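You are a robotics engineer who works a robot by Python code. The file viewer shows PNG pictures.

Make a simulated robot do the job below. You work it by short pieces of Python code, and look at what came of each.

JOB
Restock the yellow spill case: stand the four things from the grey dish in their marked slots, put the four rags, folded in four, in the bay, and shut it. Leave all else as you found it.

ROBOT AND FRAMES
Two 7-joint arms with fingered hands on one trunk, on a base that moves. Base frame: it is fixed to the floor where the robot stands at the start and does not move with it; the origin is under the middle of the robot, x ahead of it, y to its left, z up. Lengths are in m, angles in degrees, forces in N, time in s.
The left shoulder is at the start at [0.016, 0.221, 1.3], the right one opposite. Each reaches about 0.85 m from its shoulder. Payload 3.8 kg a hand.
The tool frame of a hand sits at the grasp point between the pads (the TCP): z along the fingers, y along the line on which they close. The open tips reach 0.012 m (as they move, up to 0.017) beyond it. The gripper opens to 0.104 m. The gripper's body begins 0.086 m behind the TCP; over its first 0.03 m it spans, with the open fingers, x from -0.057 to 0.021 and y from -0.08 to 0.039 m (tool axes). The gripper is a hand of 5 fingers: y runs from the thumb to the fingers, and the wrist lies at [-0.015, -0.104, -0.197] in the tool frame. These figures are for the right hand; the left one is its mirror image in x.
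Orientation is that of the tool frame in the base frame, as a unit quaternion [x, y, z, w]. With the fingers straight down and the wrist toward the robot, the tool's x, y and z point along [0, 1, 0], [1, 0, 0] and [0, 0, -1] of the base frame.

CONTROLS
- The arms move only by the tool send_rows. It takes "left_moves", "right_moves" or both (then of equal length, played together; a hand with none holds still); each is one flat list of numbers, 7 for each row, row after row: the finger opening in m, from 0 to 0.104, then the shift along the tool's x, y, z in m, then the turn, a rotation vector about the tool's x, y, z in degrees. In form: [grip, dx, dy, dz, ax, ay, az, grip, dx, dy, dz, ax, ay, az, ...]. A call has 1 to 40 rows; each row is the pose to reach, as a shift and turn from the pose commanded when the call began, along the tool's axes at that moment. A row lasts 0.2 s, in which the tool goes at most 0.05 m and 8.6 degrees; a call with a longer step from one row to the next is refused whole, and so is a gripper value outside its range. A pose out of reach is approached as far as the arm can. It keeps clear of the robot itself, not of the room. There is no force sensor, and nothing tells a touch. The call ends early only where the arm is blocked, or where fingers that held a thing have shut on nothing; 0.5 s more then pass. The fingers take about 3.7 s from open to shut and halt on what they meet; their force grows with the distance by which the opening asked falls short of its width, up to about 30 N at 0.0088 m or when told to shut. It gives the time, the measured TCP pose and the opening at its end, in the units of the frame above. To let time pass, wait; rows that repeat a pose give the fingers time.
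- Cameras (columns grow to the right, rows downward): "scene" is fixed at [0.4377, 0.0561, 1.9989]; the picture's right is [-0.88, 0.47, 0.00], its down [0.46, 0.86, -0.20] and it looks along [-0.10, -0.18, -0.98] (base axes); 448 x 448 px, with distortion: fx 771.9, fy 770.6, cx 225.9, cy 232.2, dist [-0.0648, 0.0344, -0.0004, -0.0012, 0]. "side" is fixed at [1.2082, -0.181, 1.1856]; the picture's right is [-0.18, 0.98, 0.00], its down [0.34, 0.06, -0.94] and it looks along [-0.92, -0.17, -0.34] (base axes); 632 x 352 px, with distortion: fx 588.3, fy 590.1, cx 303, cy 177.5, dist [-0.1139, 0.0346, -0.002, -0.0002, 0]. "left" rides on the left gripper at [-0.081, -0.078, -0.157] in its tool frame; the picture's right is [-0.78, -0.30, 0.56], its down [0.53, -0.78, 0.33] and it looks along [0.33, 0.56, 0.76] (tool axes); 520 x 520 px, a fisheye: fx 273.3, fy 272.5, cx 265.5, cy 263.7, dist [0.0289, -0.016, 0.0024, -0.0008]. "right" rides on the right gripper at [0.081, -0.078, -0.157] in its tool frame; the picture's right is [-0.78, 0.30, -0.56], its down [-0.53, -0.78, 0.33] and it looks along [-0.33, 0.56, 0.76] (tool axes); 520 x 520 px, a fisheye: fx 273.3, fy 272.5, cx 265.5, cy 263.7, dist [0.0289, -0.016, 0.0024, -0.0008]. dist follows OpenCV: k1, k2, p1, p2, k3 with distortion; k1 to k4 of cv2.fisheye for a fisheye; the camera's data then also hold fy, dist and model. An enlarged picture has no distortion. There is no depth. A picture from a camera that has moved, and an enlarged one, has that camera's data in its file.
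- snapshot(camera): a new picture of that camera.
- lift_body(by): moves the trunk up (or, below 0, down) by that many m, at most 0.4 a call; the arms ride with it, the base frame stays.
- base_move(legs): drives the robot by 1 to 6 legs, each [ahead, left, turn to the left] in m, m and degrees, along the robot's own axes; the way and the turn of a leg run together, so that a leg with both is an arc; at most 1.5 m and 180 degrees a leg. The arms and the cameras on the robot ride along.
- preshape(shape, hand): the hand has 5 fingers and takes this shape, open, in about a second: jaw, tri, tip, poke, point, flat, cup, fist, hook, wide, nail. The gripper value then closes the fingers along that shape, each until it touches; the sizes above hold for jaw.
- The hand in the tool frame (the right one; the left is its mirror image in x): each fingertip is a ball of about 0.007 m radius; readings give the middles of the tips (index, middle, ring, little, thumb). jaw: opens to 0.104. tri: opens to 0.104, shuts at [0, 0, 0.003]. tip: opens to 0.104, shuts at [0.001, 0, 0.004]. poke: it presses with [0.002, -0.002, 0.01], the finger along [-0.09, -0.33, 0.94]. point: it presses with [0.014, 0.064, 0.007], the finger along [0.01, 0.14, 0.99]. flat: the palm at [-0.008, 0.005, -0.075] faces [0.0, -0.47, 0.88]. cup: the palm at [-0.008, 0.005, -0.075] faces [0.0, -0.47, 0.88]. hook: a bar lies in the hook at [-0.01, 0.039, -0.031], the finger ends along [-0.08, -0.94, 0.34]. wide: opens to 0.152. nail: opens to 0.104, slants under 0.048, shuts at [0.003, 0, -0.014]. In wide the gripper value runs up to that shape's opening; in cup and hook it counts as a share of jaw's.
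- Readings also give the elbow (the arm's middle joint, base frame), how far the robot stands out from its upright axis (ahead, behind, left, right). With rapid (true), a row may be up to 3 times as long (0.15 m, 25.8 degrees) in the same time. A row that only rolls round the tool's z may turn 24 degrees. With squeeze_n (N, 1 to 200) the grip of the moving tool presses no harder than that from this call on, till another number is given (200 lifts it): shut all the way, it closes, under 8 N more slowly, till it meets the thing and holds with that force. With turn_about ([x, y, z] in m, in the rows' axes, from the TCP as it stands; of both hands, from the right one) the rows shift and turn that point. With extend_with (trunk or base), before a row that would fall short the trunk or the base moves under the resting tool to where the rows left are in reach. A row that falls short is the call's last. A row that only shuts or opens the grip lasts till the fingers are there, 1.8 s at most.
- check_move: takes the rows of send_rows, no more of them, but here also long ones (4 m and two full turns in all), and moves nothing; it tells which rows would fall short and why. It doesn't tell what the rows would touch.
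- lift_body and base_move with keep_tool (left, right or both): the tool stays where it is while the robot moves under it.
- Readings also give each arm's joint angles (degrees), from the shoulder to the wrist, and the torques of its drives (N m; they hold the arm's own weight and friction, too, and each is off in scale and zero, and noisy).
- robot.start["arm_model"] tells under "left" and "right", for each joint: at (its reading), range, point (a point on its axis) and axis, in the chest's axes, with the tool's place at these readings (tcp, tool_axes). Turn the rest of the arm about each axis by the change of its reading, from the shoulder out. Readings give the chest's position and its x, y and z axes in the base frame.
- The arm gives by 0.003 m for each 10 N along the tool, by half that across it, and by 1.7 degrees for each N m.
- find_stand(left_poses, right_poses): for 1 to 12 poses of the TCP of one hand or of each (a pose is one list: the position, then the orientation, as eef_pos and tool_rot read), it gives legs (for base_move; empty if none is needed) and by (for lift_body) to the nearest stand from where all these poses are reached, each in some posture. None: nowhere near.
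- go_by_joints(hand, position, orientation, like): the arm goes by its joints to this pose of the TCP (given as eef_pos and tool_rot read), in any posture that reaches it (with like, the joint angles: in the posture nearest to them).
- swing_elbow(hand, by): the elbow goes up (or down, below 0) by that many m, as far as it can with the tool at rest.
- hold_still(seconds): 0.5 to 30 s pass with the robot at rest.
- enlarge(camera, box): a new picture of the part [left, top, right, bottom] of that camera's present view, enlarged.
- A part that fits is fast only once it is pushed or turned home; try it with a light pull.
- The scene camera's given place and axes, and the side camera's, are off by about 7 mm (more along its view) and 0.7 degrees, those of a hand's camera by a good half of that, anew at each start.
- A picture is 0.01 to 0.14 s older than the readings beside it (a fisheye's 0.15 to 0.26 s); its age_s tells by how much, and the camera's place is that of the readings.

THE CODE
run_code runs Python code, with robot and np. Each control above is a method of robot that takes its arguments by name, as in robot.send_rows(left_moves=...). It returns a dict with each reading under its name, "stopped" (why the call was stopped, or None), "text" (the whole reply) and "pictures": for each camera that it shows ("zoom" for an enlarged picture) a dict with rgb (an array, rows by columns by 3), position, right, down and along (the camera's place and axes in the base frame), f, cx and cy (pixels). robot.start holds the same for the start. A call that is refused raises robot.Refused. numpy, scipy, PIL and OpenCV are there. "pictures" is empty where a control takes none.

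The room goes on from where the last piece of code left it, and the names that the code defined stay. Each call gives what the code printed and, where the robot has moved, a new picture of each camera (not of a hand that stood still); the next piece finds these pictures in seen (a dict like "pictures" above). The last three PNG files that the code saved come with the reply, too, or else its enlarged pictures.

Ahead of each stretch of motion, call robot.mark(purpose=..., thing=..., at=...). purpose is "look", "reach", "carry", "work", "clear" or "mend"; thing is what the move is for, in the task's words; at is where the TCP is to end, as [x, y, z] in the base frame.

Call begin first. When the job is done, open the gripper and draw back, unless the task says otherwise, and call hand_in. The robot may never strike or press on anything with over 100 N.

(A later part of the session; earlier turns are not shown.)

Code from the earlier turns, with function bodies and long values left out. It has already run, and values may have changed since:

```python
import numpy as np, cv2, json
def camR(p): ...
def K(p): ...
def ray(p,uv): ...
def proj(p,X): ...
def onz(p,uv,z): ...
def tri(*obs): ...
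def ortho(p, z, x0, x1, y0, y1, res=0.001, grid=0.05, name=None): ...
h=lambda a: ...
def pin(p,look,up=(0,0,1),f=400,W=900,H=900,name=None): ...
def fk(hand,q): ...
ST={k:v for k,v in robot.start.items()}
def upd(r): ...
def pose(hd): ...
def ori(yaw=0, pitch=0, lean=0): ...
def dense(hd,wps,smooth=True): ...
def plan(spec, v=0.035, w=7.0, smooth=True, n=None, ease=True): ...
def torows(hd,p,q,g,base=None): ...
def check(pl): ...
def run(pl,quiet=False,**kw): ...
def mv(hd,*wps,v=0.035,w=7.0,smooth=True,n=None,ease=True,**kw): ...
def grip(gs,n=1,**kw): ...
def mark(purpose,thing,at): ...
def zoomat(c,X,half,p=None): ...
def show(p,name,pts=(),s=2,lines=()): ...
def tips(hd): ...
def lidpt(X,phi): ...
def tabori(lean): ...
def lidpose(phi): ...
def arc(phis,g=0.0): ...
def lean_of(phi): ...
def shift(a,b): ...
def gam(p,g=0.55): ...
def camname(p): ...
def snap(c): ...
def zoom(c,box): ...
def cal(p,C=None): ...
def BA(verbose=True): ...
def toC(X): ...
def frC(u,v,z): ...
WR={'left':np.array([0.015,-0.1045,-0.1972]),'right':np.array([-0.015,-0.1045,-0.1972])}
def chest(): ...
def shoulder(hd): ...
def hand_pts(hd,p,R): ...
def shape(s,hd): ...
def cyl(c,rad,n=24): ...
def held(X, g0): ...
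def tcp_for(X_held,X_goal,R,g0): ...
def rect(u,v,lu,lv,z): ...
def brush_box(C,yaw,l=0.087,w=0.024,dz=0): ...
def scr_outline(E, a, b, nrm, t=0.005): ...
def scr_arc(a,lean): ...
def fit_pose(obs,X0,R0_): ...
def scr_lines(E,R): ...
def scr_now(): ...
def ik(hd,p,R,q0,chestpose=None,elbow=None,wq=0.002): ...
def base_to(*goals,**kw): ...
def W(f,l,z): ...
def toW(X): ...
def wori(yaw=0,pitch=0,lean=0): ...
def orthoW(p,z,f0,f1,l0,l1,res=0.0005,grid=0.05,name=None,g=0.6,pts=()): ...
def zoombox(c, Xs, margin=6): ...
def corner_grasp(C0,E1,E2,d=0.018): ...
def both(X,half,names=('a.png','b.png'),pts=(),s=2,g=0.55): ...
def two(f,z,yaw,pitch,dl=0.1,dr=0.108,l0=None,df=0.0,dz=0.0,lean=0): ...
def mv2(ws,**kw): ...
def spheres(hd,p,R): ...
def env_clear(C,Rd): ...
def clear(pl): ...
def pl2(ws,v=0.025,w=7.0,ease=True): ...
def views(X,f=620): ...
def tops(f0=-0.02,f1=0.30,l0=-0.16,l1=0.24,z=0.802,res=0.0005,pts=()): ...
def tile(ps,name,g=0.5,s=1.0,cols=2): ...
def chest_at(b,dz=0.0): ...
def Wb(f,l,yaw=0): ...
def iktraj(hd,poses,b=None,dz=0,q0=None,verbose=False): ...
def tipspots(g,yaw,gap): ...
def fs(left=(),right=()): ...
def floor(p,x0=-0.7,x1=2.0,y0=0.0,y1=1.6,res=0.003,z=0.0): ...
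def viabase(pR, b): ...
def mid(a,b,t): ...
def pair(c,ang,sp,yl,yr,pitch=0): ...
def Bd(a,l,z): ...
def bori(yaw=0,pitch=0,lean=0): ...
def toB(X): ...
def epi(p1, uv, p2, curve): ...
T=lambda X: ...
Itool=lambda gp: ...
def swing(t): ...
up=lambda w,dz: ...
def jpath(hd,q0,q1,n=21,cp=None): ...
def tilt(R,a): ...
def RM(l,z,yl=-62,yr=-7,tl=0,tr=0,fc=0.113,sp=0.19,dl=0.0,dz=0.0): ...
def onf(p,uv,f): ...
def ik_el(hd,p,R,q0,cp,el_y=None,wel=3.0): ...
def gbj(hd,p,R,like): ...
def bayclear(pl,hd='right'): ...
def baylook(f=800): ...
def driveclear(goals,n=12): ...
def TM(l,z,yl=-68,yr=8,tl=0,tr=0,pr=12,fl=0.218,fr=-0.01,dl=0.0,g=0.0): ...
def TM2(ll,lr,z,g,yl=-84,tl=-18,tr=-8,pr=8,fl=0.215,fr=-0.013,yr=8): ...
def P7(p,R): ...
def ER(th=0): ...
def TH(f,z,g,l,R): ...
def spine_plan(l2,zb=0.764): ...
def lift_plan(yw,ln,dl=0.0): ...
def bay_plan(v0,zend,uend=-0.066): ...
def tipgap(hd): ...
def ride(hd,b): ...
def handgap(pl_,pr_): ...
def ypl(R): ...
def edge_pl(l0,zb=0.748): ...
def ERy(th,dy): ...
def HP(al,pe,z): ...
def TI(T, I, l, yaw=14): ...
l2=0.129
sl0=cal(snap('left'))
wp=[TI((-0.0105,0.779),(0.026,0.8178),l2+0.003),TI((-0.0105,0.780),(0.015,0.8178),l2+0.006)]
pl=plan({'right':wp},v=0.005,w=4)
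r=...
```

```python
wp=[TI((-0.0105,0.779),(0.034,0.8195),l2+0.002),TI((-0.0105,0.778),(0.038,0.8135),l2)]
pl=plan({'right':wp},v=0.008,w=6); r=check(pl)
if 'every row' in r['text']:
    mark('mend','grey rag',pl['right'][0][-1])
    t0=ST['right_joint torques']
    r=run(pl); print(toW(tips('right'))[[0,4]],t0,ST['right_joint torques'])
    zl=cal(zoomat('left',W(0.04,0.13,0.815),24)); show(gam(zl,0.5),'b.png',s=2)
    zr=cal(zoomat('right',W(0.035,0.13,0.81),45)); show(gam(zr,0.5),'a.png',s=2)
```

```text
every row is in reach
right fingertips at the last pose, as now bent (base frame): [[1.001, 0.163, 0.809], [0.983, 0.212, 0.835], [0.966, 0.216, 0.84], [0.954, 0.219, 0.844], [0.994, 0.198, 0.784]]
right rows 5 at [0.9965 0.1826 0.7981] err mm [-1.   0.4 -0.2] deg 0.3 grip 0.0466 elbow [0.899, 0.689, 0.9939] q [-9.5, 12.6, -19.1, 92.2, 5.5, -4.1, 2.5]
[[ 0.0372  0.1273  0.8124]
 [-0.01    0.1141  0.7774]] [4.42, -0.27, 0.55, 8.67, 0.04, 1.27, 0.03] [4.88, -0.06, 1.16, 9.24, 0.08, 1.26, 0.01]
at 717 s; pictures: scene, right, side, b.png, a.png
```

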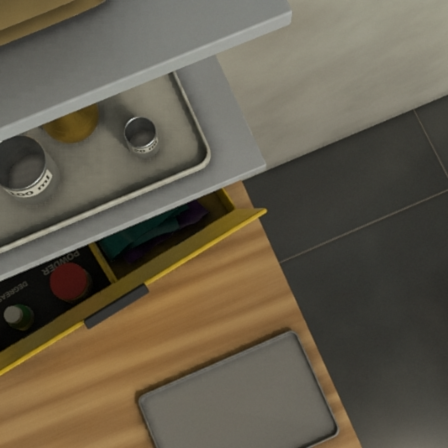

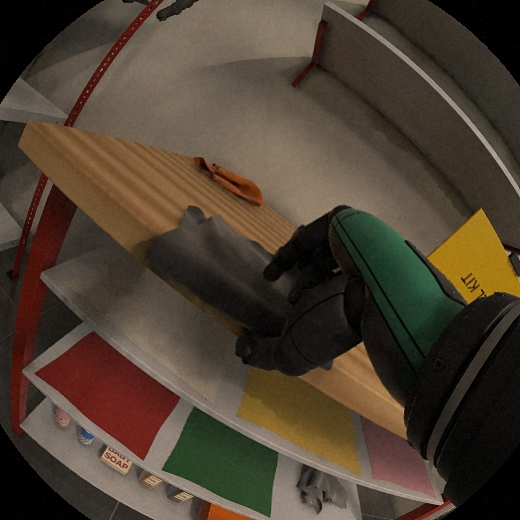

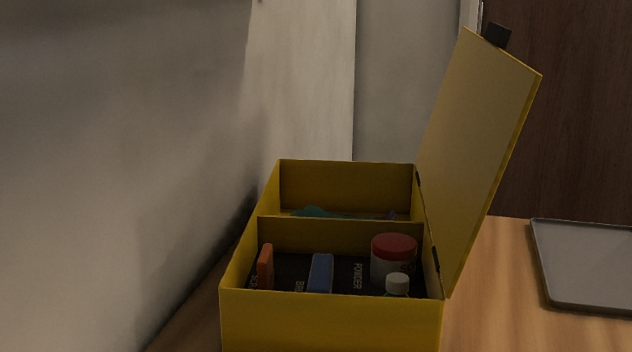

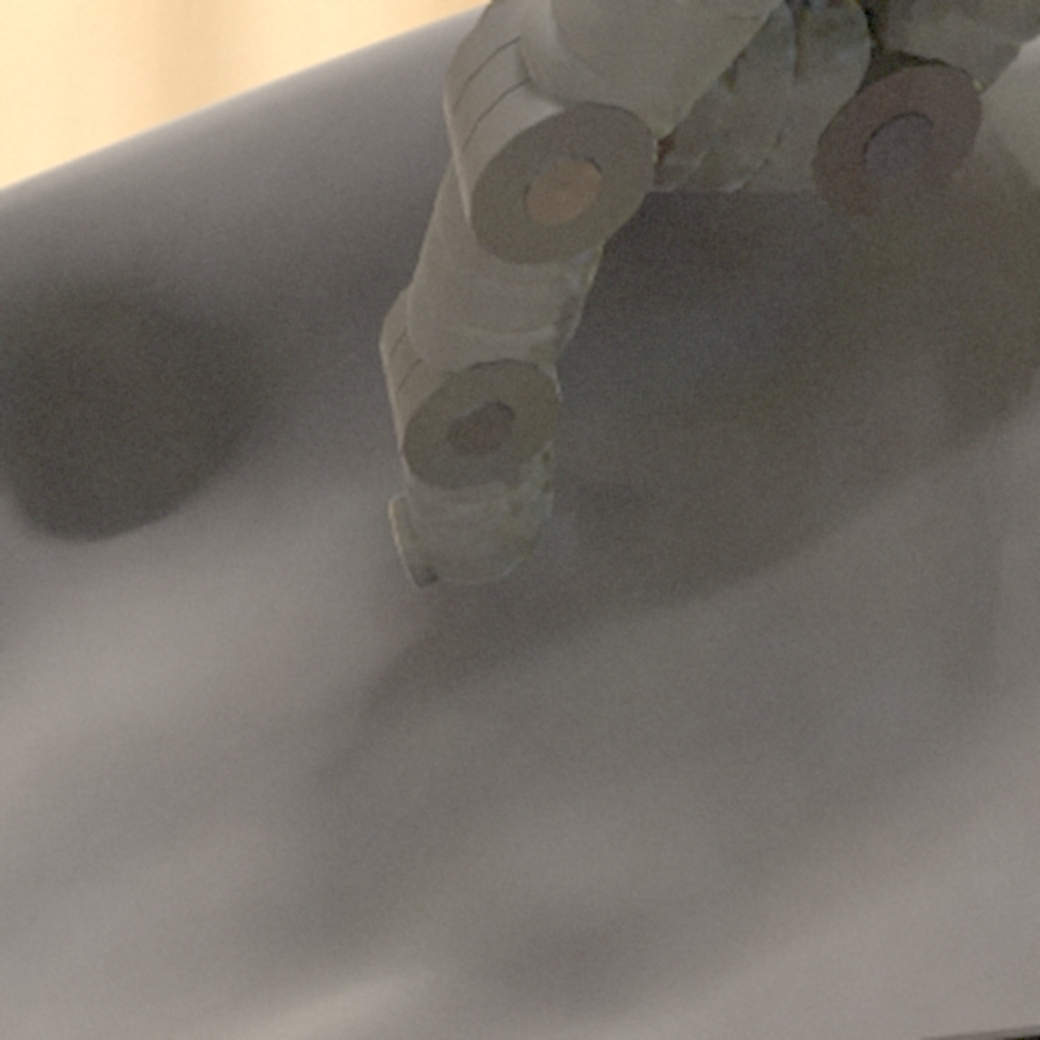

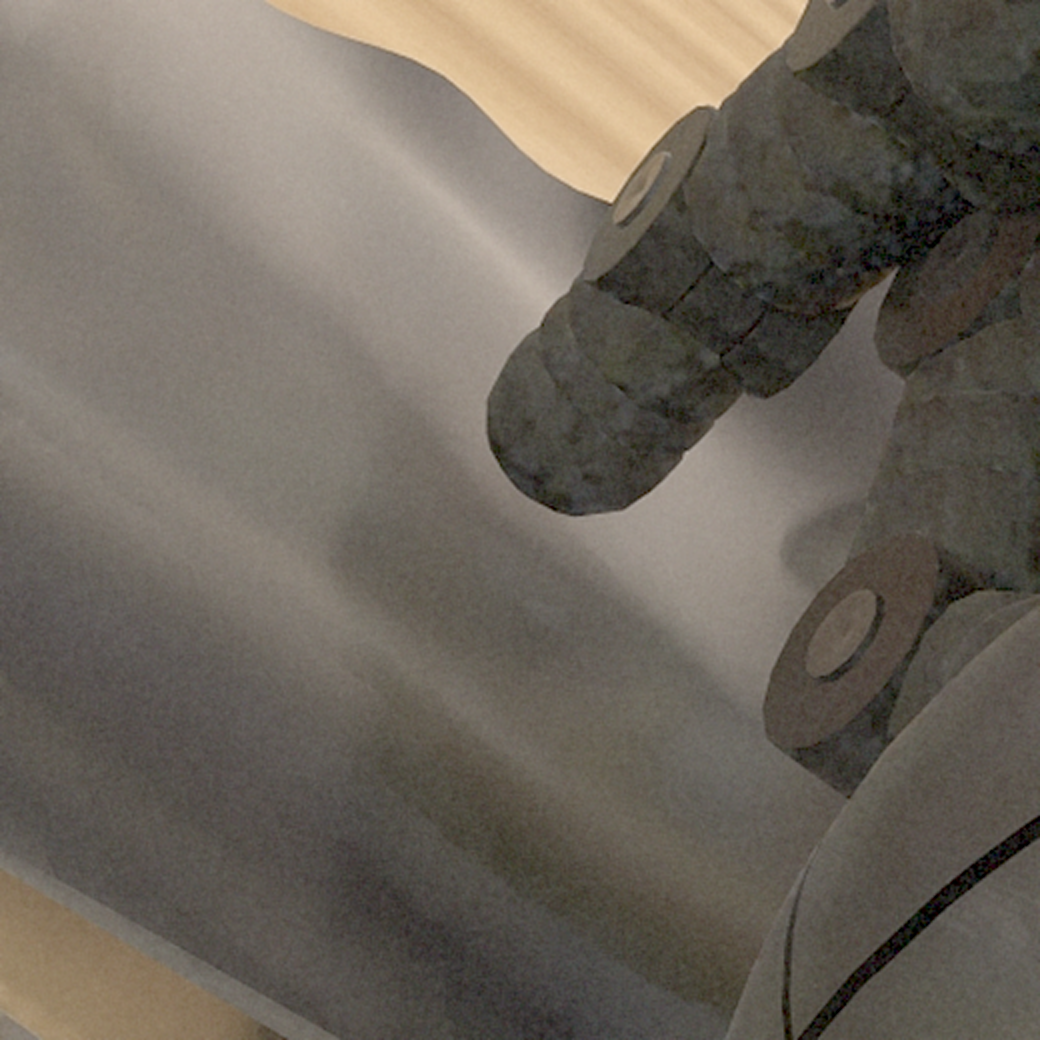

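```python
X,res=tri((zr,h((580,420))),(zl,h((480,520)))); print('ball',toW(X),res, toW(tips('right')[0]))
print('proj told in left',(proj(zl,tips('right')[0])+0.5)*2,'right',(proj(zr,tips('right')[0])+0.5)*2)
X,res=tri((zr,h((640,187))),(zl,h((482,428)))); print('joint',toW(X),res)
X,res=tri((zr,h((400,410))),(zl,h((400,660)))); print('shadow',toW(X),res)
sr=cal(snap('right'))
q=pin(sr,W(0.03,0.2,0.8)-sr['position'],f=650,W=1000,H=700)
show(gam(q,0.5),'a.png',s=1,lines=[[W(0,0.0,0.8),W(0,0.385,0.8),W(0.655,0.385,0.8),W(0.655,0,0.8)],[W(0,0,0.774),W(0,0.385,0.774)]])
print(toW(sr['position']))
```

```text
ball [0.0401 0.1261 0.8137] [0.001 0.001] [0.0372 0.1273 0.8124]
proj told in left [518.5893 536.8987] right [566.4082 433.7182]
joint [0.0353 0.1339 0.8308] [0.0015 0.0015]
shadow [0.05   0.1337 0.8043] [0.0032 0.0032]
[-0.1625  0.1593  0.8757]
at 717 s; pictures: a.png
```

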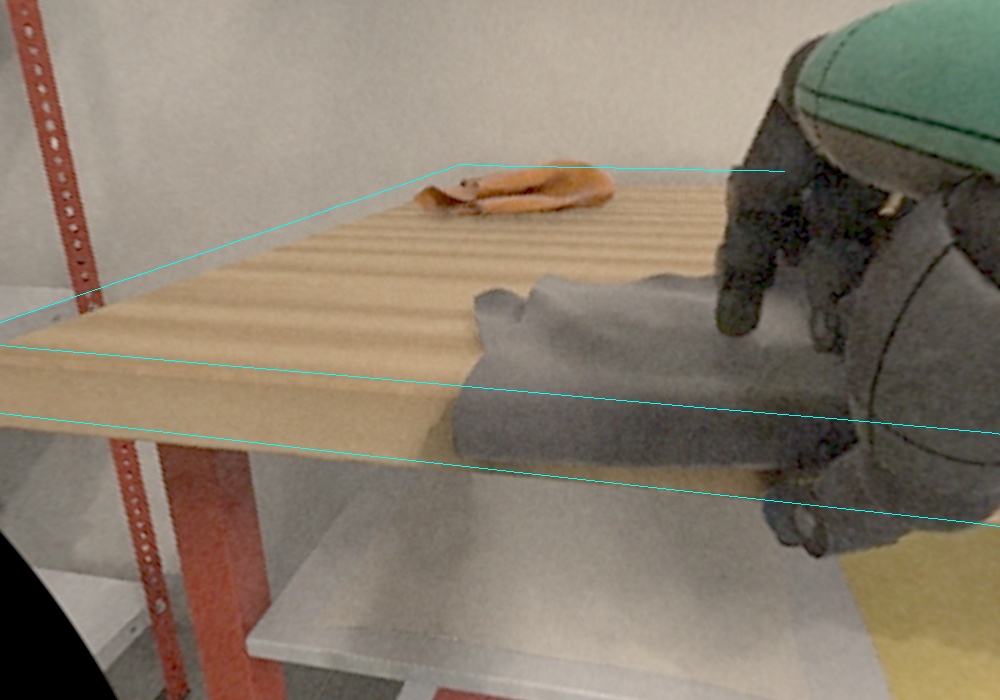

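```python
wp=[TI((-0.0105,0.774),(0.038,0.8093),l2)]
pl=plan({'right':wp},v=0.004,w=6)
t0=ST['right_joint torques']
r=run(pl); print(toW(tips('right'))[[0,4]],t0,ST['right_joint torques'])
zl=cal(zoomat('left',W(0.04,0.13,0.815),24)); show(gam(zl,0.5),'b.png',s=2)
zr=cal(zoomat('right',W(0.035,0.13,0.81),45)); show(gam(zr,0.5),'a.png',s=2)
```

```text
right rows 2 at [0.9977 0.1819 0.795 ] err mm [ 0.2 -0.3  0.8] deg 0.3 grip 0.0466 elbow [0.8999, 0.687, 0.9941] q [-9.2, 12.3, -19.2, 91.3, 5.4, -3.5, 2.4]
[[ 0.0388  0.1284  0.81  ]
 [-0.0093  0.1153  0.7742]] [4.88, -0.06, 1.16, 9.24, 0.08, 1.26, 0.01] [5.37, -0.24, 0.85, 8.73, 0.03, 1.39, 0.05]
at 718 s; pictures: scene, right, side, b.png, a.png
```

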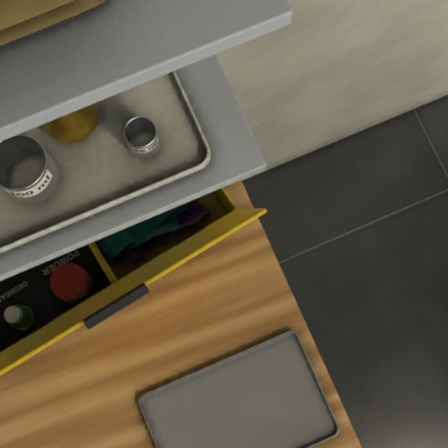

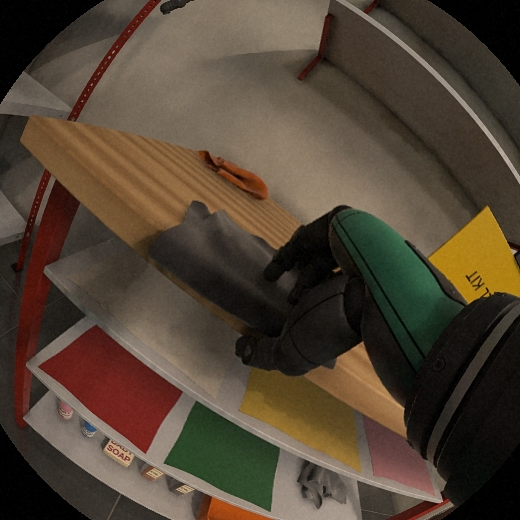

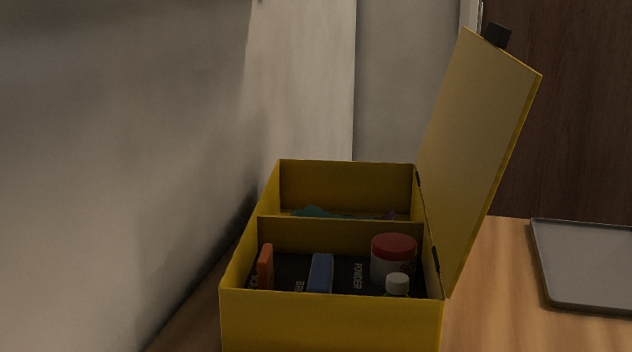

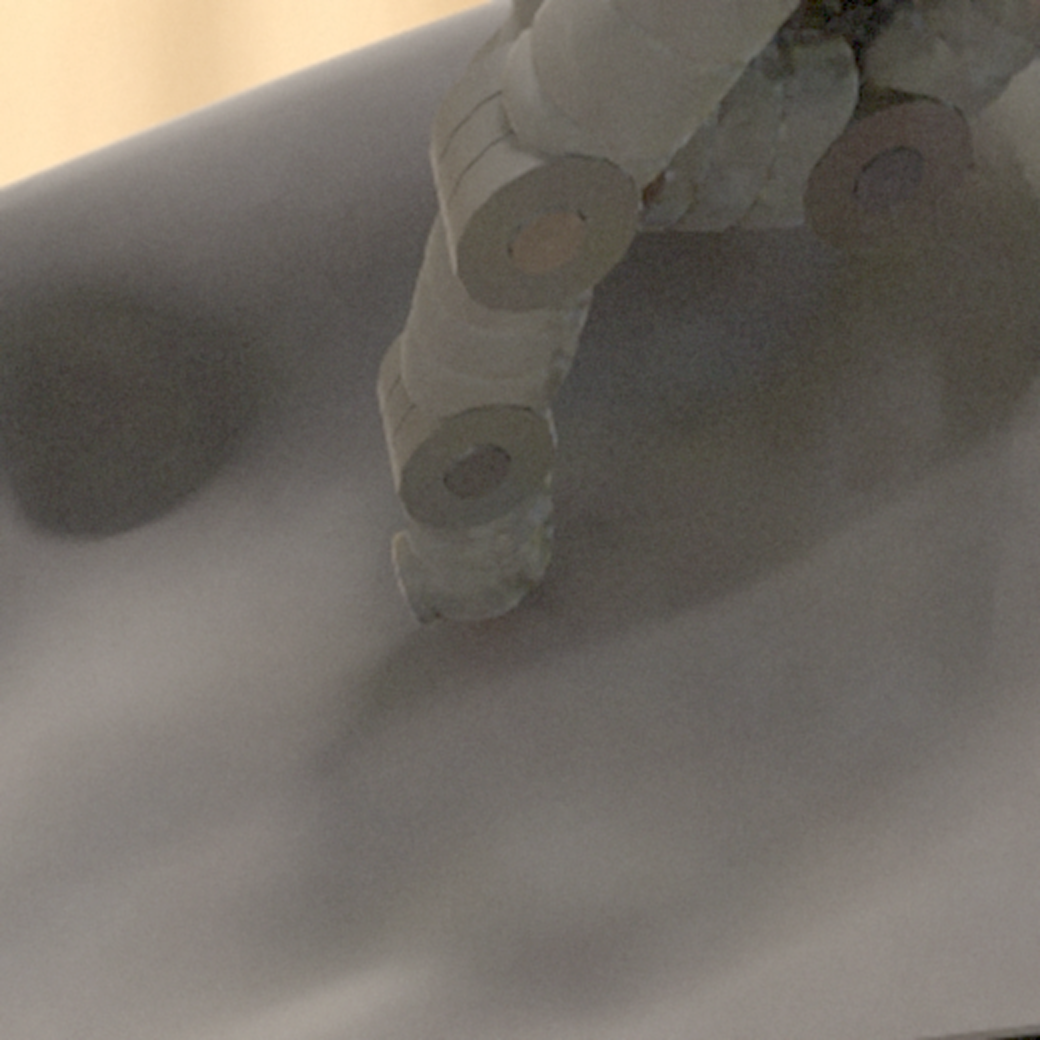

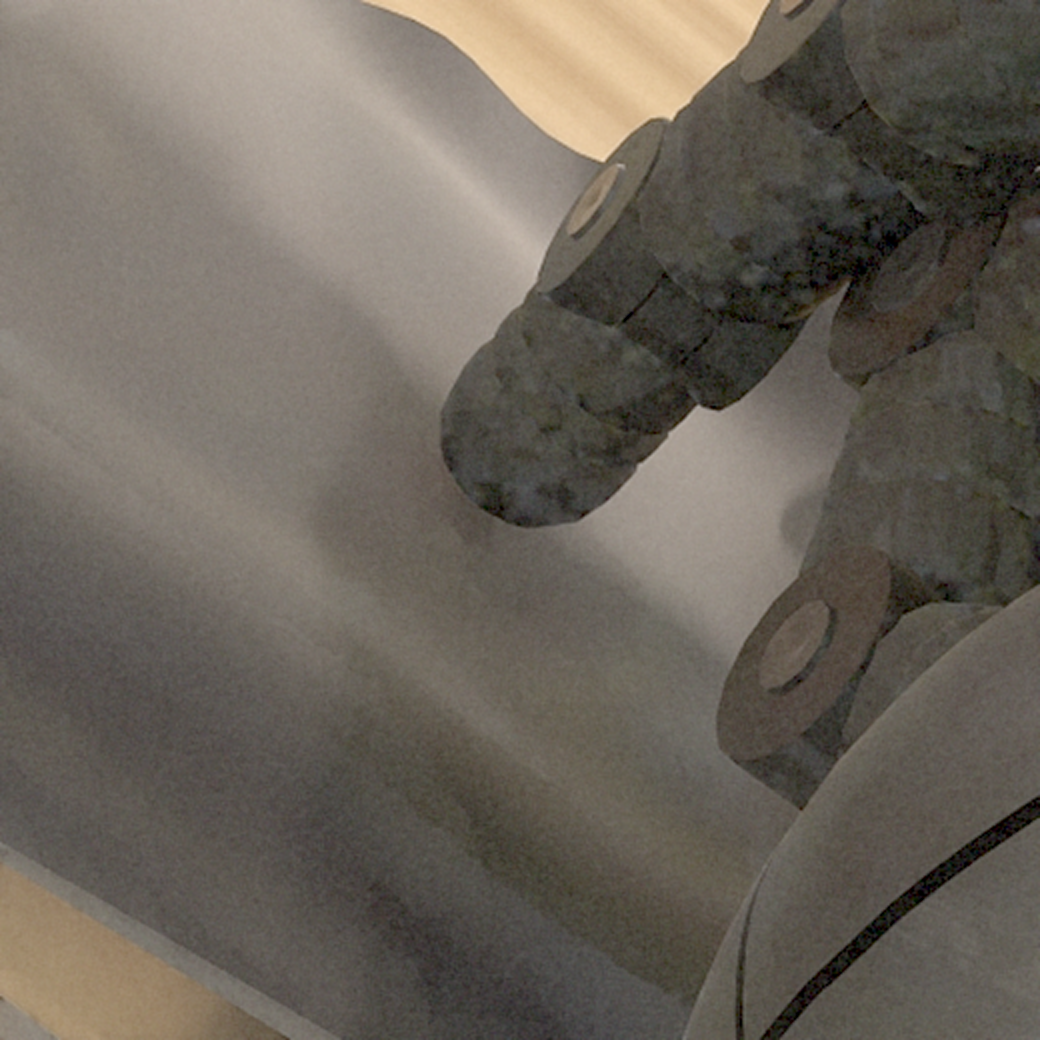

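```python
wp=[TI((-0.0105,0.772),(0.037,0.8068),l2),TI((-0.0105,0.774),(0.027,0.8068),l2+0.003),TI((-0.0105,0.775),(0.018,0.8068),l2+0.006)]
pl=plan({'right':wp},v=0.004,w=3.5); r=check(pl)
if 'every row' in r['text']:
    mark('work','grey rag',pl['right'][0][-1])
    r=run(pl); print(toW(tips('right'))[[0,4]],ST['right_joint torques'])
    zl=cal(zoomat('left',W(0.04,0.14,0.815),55)); show(gam(zl,0.5),'b.png',s=2)
    sl=cal(snap('left')); orthoW(sl,0.812,-0.08,0.20,0.0,0.28,res=0.0004,grid=0.02,name='a.png')
```

```text
every row is in reach
right fingertips at the last pose, as now bent (base frame): [[1.011, 0.169, 0.814], [0.991, 0.228, 0.821], [0.974, 0.234, 0.825], [0.962, 0.237, 0.828], [1.004, 0.21, 0.768]]
right rows 6 at [1.0075 0.1917 0.7937] err mm [ 0.9 -0.5  0.6] deg 0.2 grip 0.0298 elbow [0.9099, 0.6939, 0.9929] q [-10.8, 10.6, -19.4, 83.7, 4.6, 17.2, 1.4]
[[ 0.0193  0.1351  0.8081]
 [-0.0071  0.1289  0.7794]] [2.91, -0.21, 0.39, 6.67, -0.08, 0.49, -0.02]
at 720 s; pictures: scene, right, side, b.png, a.png
```

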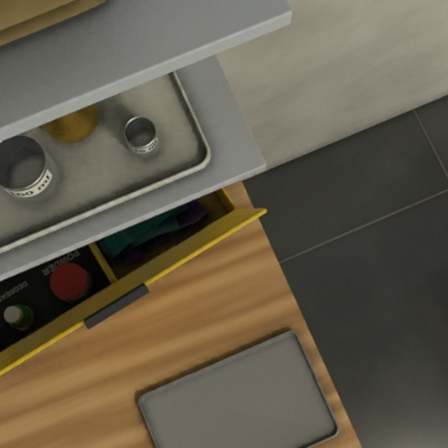

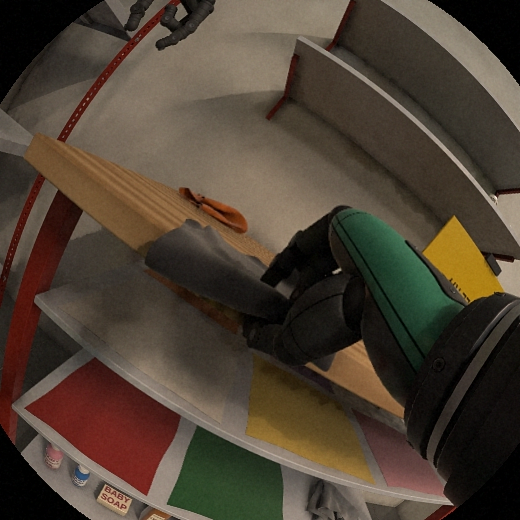

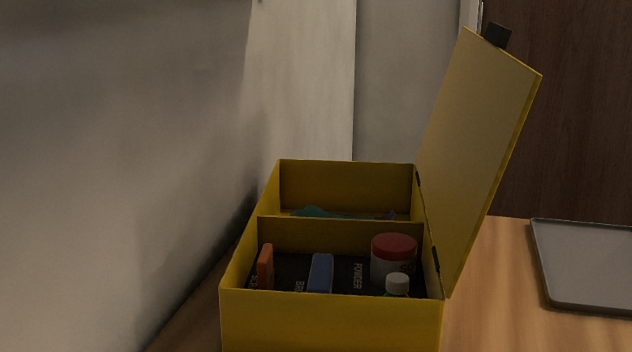

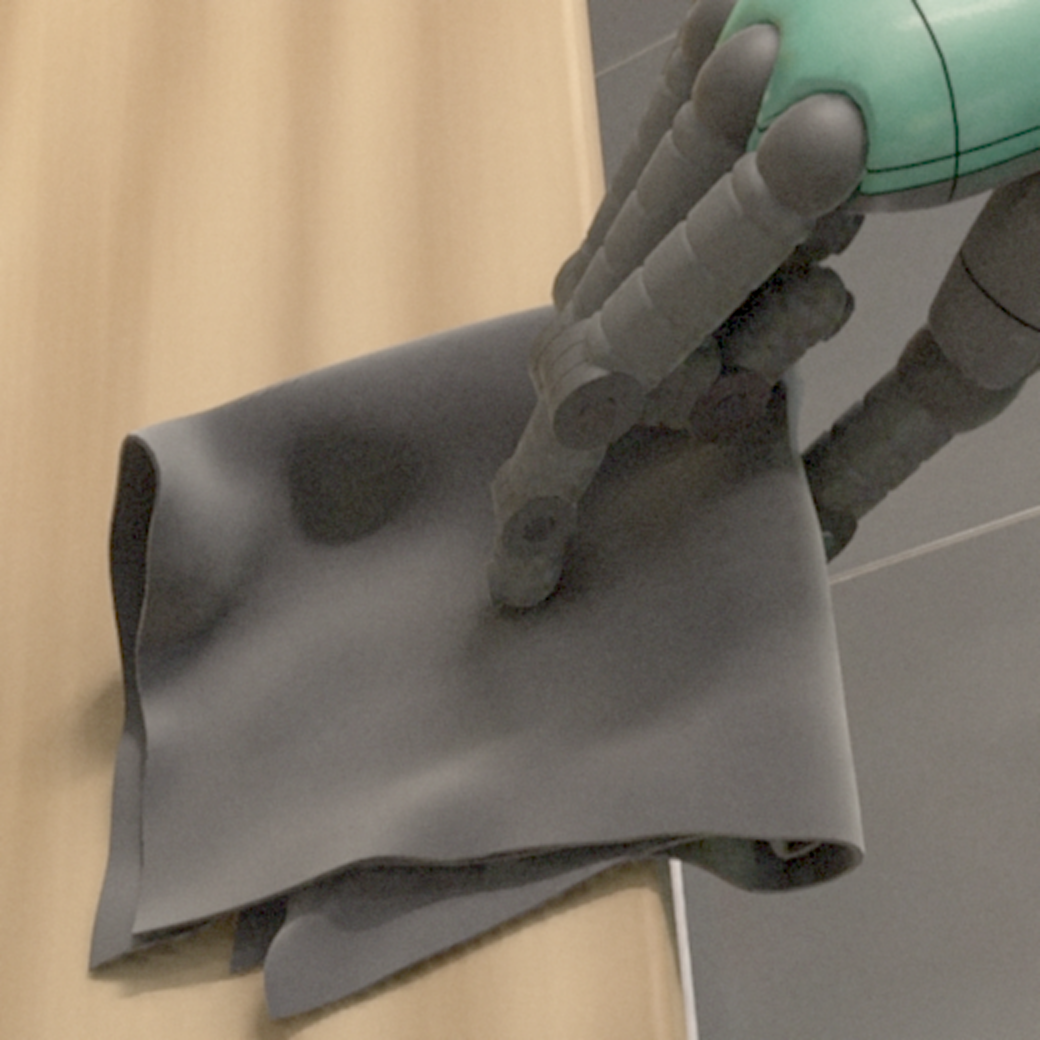

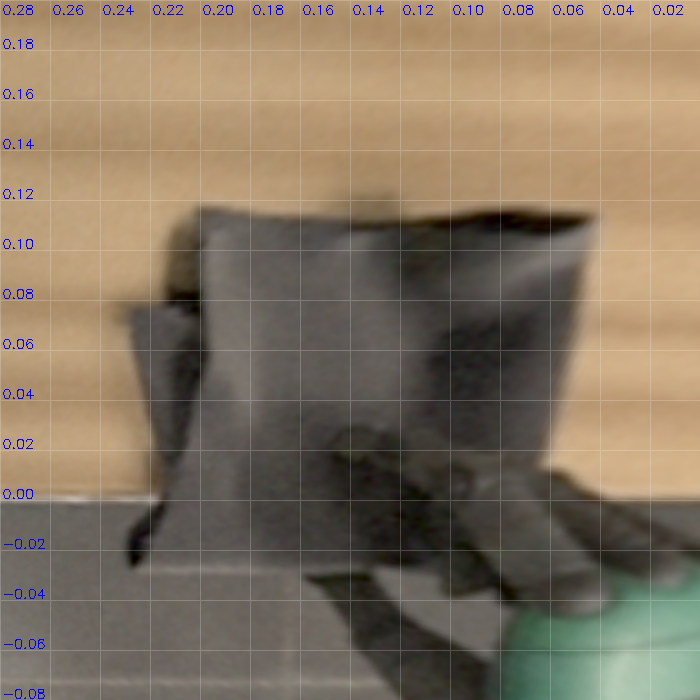

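```python
RL=wori(-90,0,-8)
pl=plan({'left':[(W(0.105,0.26,0.92),wori(-78,0,-4),0.042),(W(0.108,0.146,0.85),RL,0.045)]},v=0.034,w=8)
print(toW(pl['left'][0][-1]+RL.apply(WR['left'])))
clear(pl); r=check(pl)
p_=plan({'left':[(W(0.108,0.146,0.85),RL,0.045),(W(0.106,0.142,0.8135),RL,0.045),(W(0.086,0.16,0.8135),wori(-84,0,-8),0.045)]},v=0.04); clear(p_); r2=check(p_)
if 'every row' in r['text'] and 'every row' in r2['text']:
    mark('mend','grey rag',W(0.106,0.142,0.8135))
    r=run(pl); print(toW(tips('left'))[[0,4]])
    zl=cal(zoomat('left',W(0.08,0.15,0.81),100)); show(gam(zl,0.5),'b.png',s=2,pts=[W(0.106,0.112,0.805),W(0.106,0.172,0.805)])
    sl=cal(snap('left')); orthoW(sl,0.806,-0.08,0.20,0.0,0.28,res=0.0004,grid=0.02,name='a.png')
```

```text
[0.0954 0.2505 1.0474]
clear {'lid': 0.289, 'shelf': 0.241, 'wall': 0.488, 'case': 0.304, 'hands': 0.084}
every row is in reach
left fingertips at the last pose, as now bent (base frame): [[0.992, 0.086, 0.846], [1.019, 0.083, 0.898], [1.021, 0.067, 0.909], [1.021, 0.057, 0.916], [1.039, 0.083, 0.847]]
clear {'lid': 0.289, 'shelf': 0.246, 'wall': 0.491, 'case': 0.3, 'hands': 0.055}
every row is in reach
left fingertips at the last pose, as now bent (base frame): [[1.008, 0.104, 0.809], [1.035, 0.104, 0.861], [1.038, 0.089, 0.872], [1.039, 0.079, 0.88], [1.054, 0.106, 0.81]]
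left rows 10 at [1.0149 0.0854 0.8499] err mm [ 0.   0.5 -0.1] deg 0.2 grip 0.0443 elbow [1.315, 0.3469, 1.1132] q [52.5, -1.3, -47.6, 41.1, 64.7, -57.4, -67.6]
[[0.1084 0.1159 0.8459]
 [0.1079 0.1765 0.8461]]
at 722 s; pictures: scene, left, side, b.png, a.png
```

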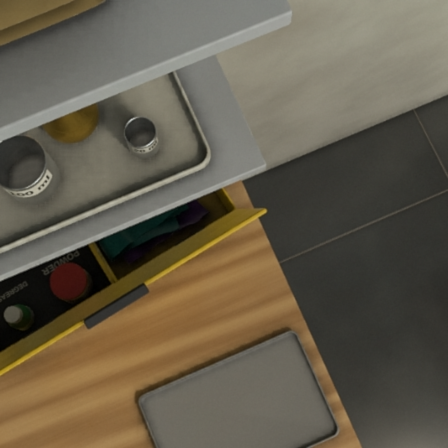

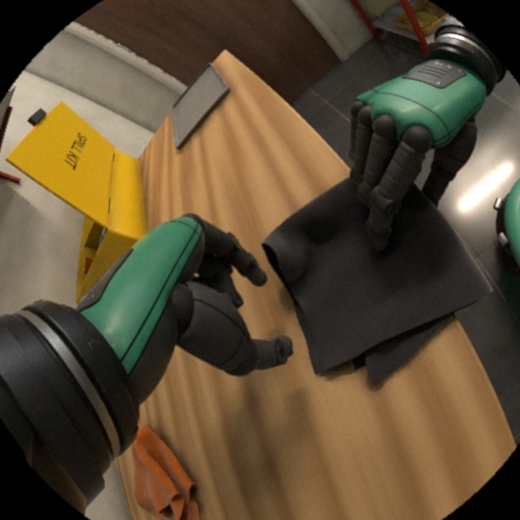

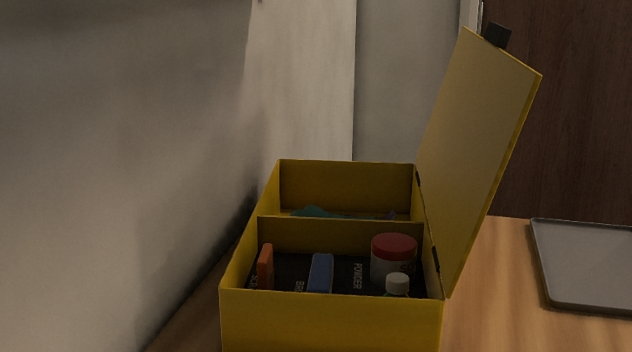

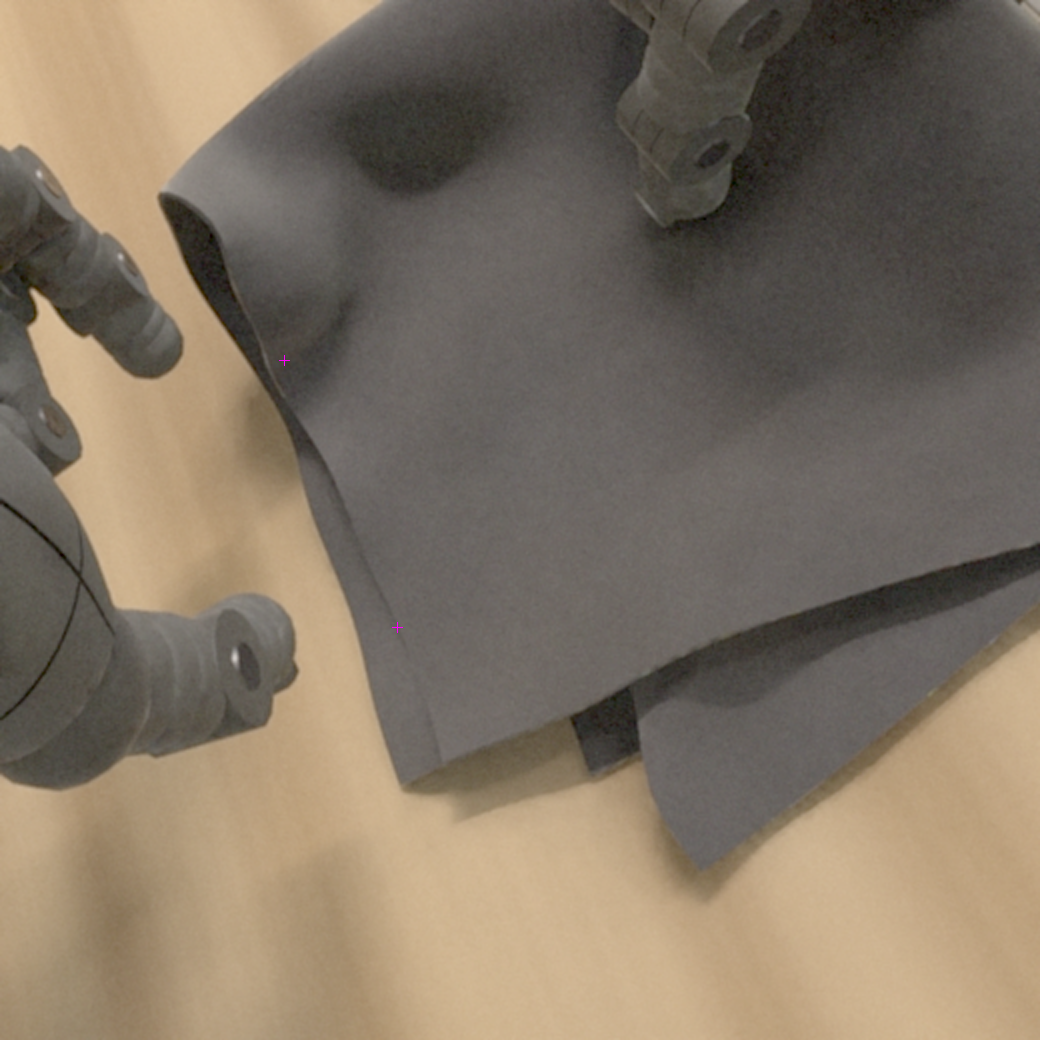

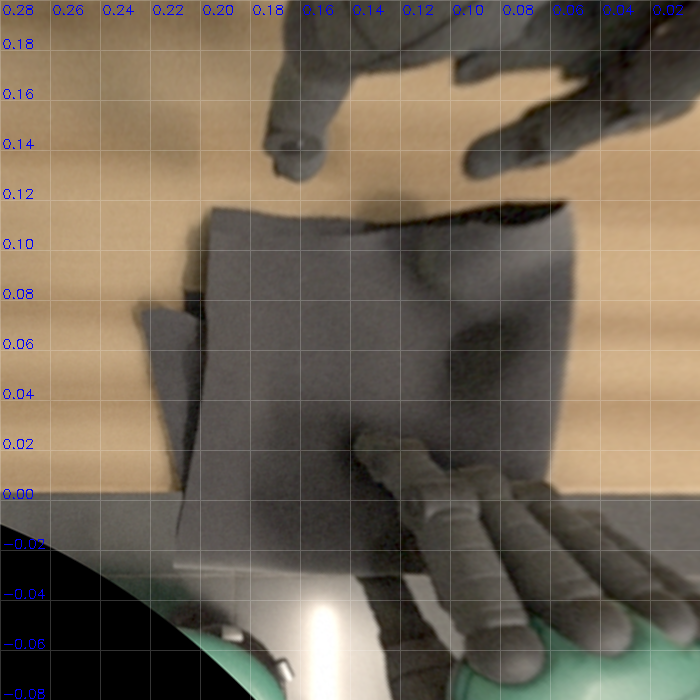

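```python
pl=plan({'left':[(W(0.1025,0.146,0.828),RL,0.045),(W(0.1018,0.146,0.8135),RL,0.045)]},v=[0.014,0.007])
r=run(pl,quiet=True); print(toW(tips('left'))[[0,4]],toW(pose('left')[0]))
pl=plan({'left':[(W(0.081,0.162,0.8138),wori(-86,0,-8),0.045)]},v=0.007)
r=run(pl); print(toW(tips('left'))[[0,4]])
zl=cal(zoomat('left',W(0.05,0.15,0.81),110)); show(gam(zl,0.5),'b.png',s=2)
sl=cal(snap('left')); orthoW(sl,0.806,-0.08,0.20,0.0,0.28,res=0.0004,grid=0.02,name='a.png')
zr=cal(zoomat('right',W(0.02,0.15,0.81),85)); show(gam(zr,0.5),'c.png',s=2)
```

```text
[[0.1027 0.1153 0.8111]
 [0.1023 0.1759 0.8116]] [0.1018 0.1454 0.8153]
left rows 5 at [1.0322 0.1095 0.8155] err mm [-0.6 -1.1  1.7] deg 0.5 grip 0.0418 elbow [1.3549, 0.357, 1.0899] q [47.8, 6.7, -57.4, 52.1, 67.0, -50.0, -58.0]
[[0.0845 0.133  0.8118]
 [0.082  0.1901 0.8131]]
at 725 s; pictures: scene, left, side, b.png, a.png, c.png
```

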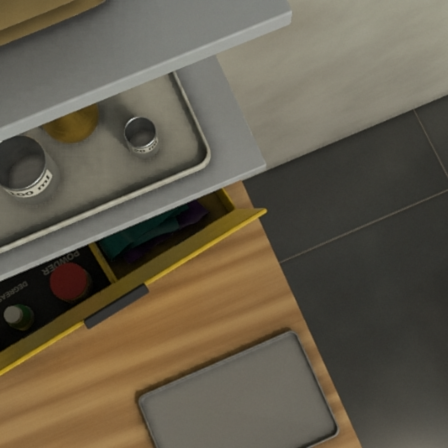

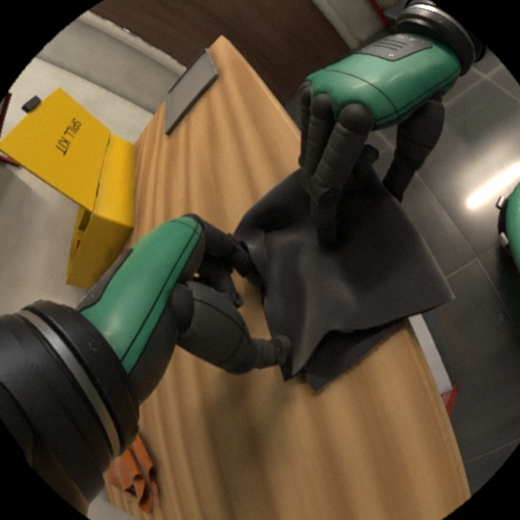

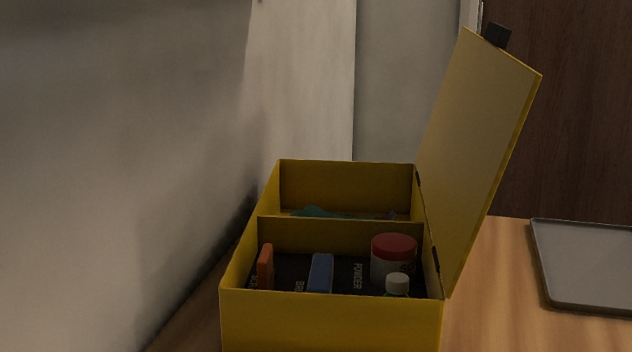

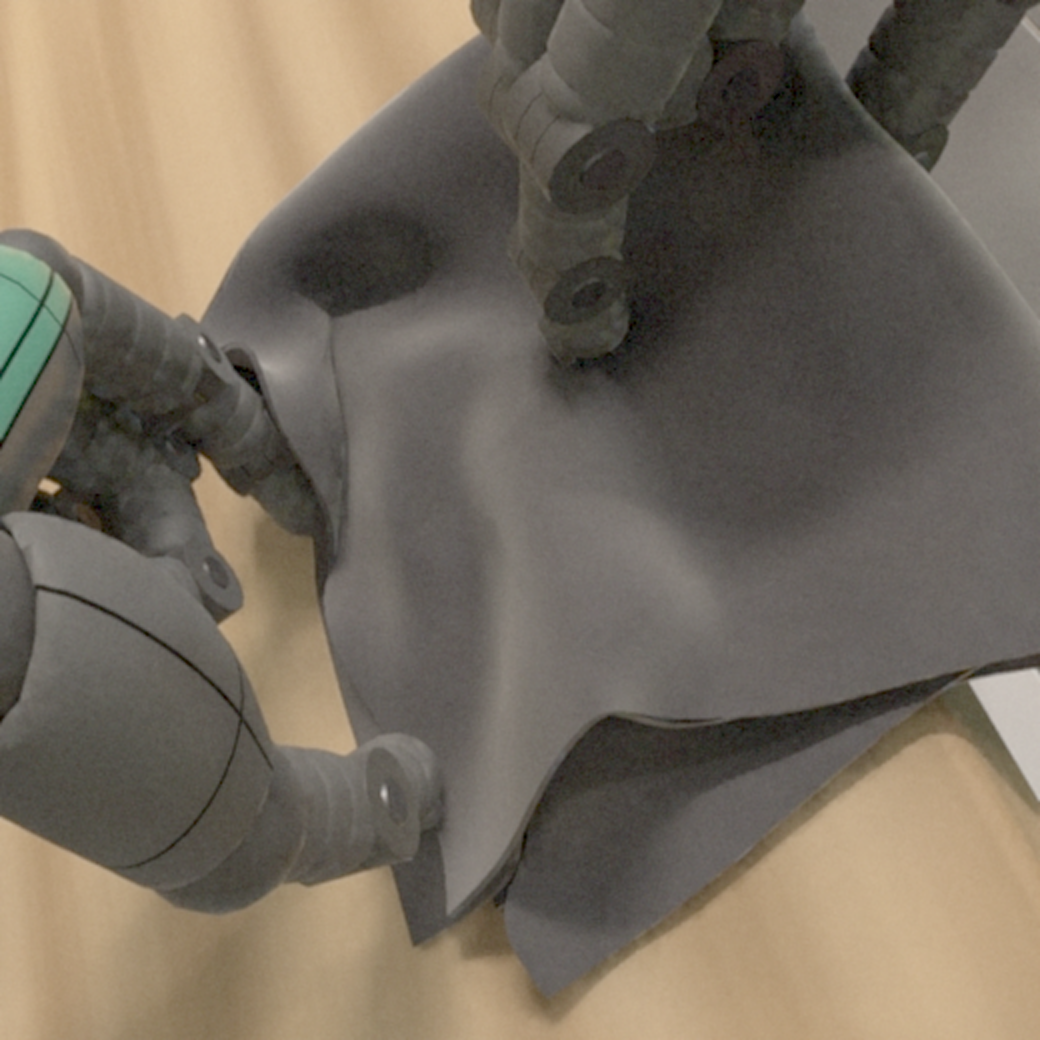

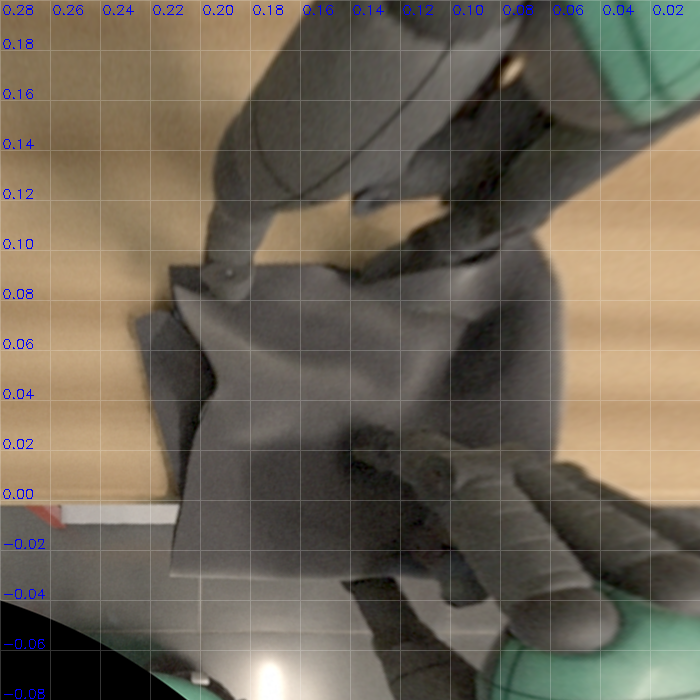

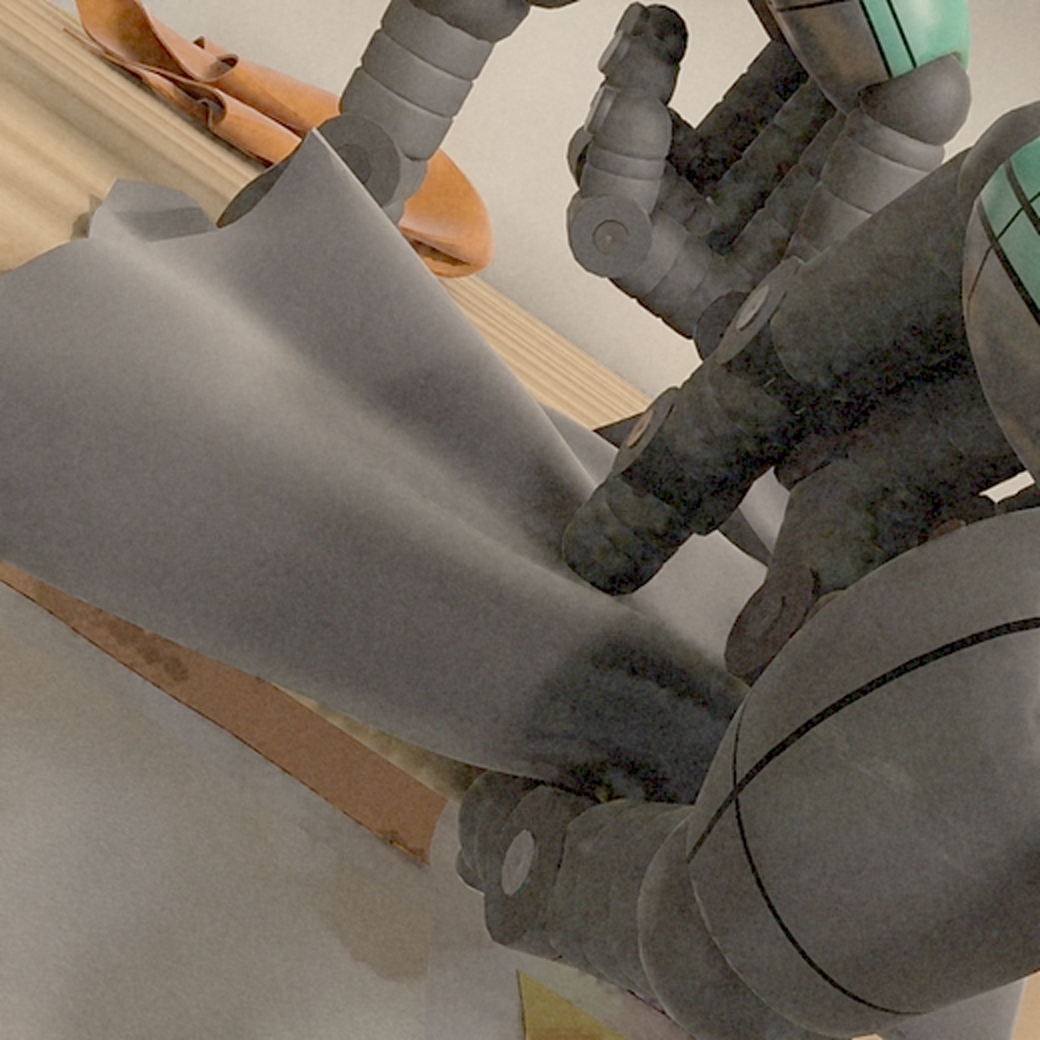

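```python
l2=0.137
wp=[TI((-0.010,0.777),(0.017,0.820),l2,12),TI((-0.010,0.774),(0.003,0.829),l2,10)]
pl=plan({'right':wp},v=0.008,w=6); clear(pl); r=check(pl)
if 'every row' in r['text']:
    mark('mend','grey rag',pl['right'][0][-1])
    r=run(pl); print(toW(tips('right'))[[0,4]])
    zl=cal(zoomat('left',W(0.05,0.15,0.81),110)); show(gam(zl,0.5),'b.png',s=2)
    zr=cal(zoomat('right',W(0.0,0.15,0.81),95)); show(gam(zr,0.5),'c.png',s=2)
```

```text
clear {'lid': 0.397, 'shelf': 0.522, 'wall': 0.642, 'case': 0.4, 'hands': 0.052}
every row is in reach
right fingertips at the last pose, as now bent (base frame): [[1.013, 0.19, 0.823], [0.998, 0.247, 0.808], [0.981, 0.253, 0.807], [0.968, 0.258, 0.807], [1.012, 0.2, 0.783]]
right rows 6 at [1.0125 0.1996 0.8016] err mm [ 0.9 -0.2 -0.6] deg 0.2 grip 0.0418 elbow [0.946, 0.628, 0.989] q [0.8, 1.4, -18.5, 48.0, 3.4, 67.7, -1.7]
[[ 0.0038  0.137   0.8283]
 [-0.0092  0.1344  0.7719]]
at 727 s; pictures: scene, right, left, side, b.png, c.png
```

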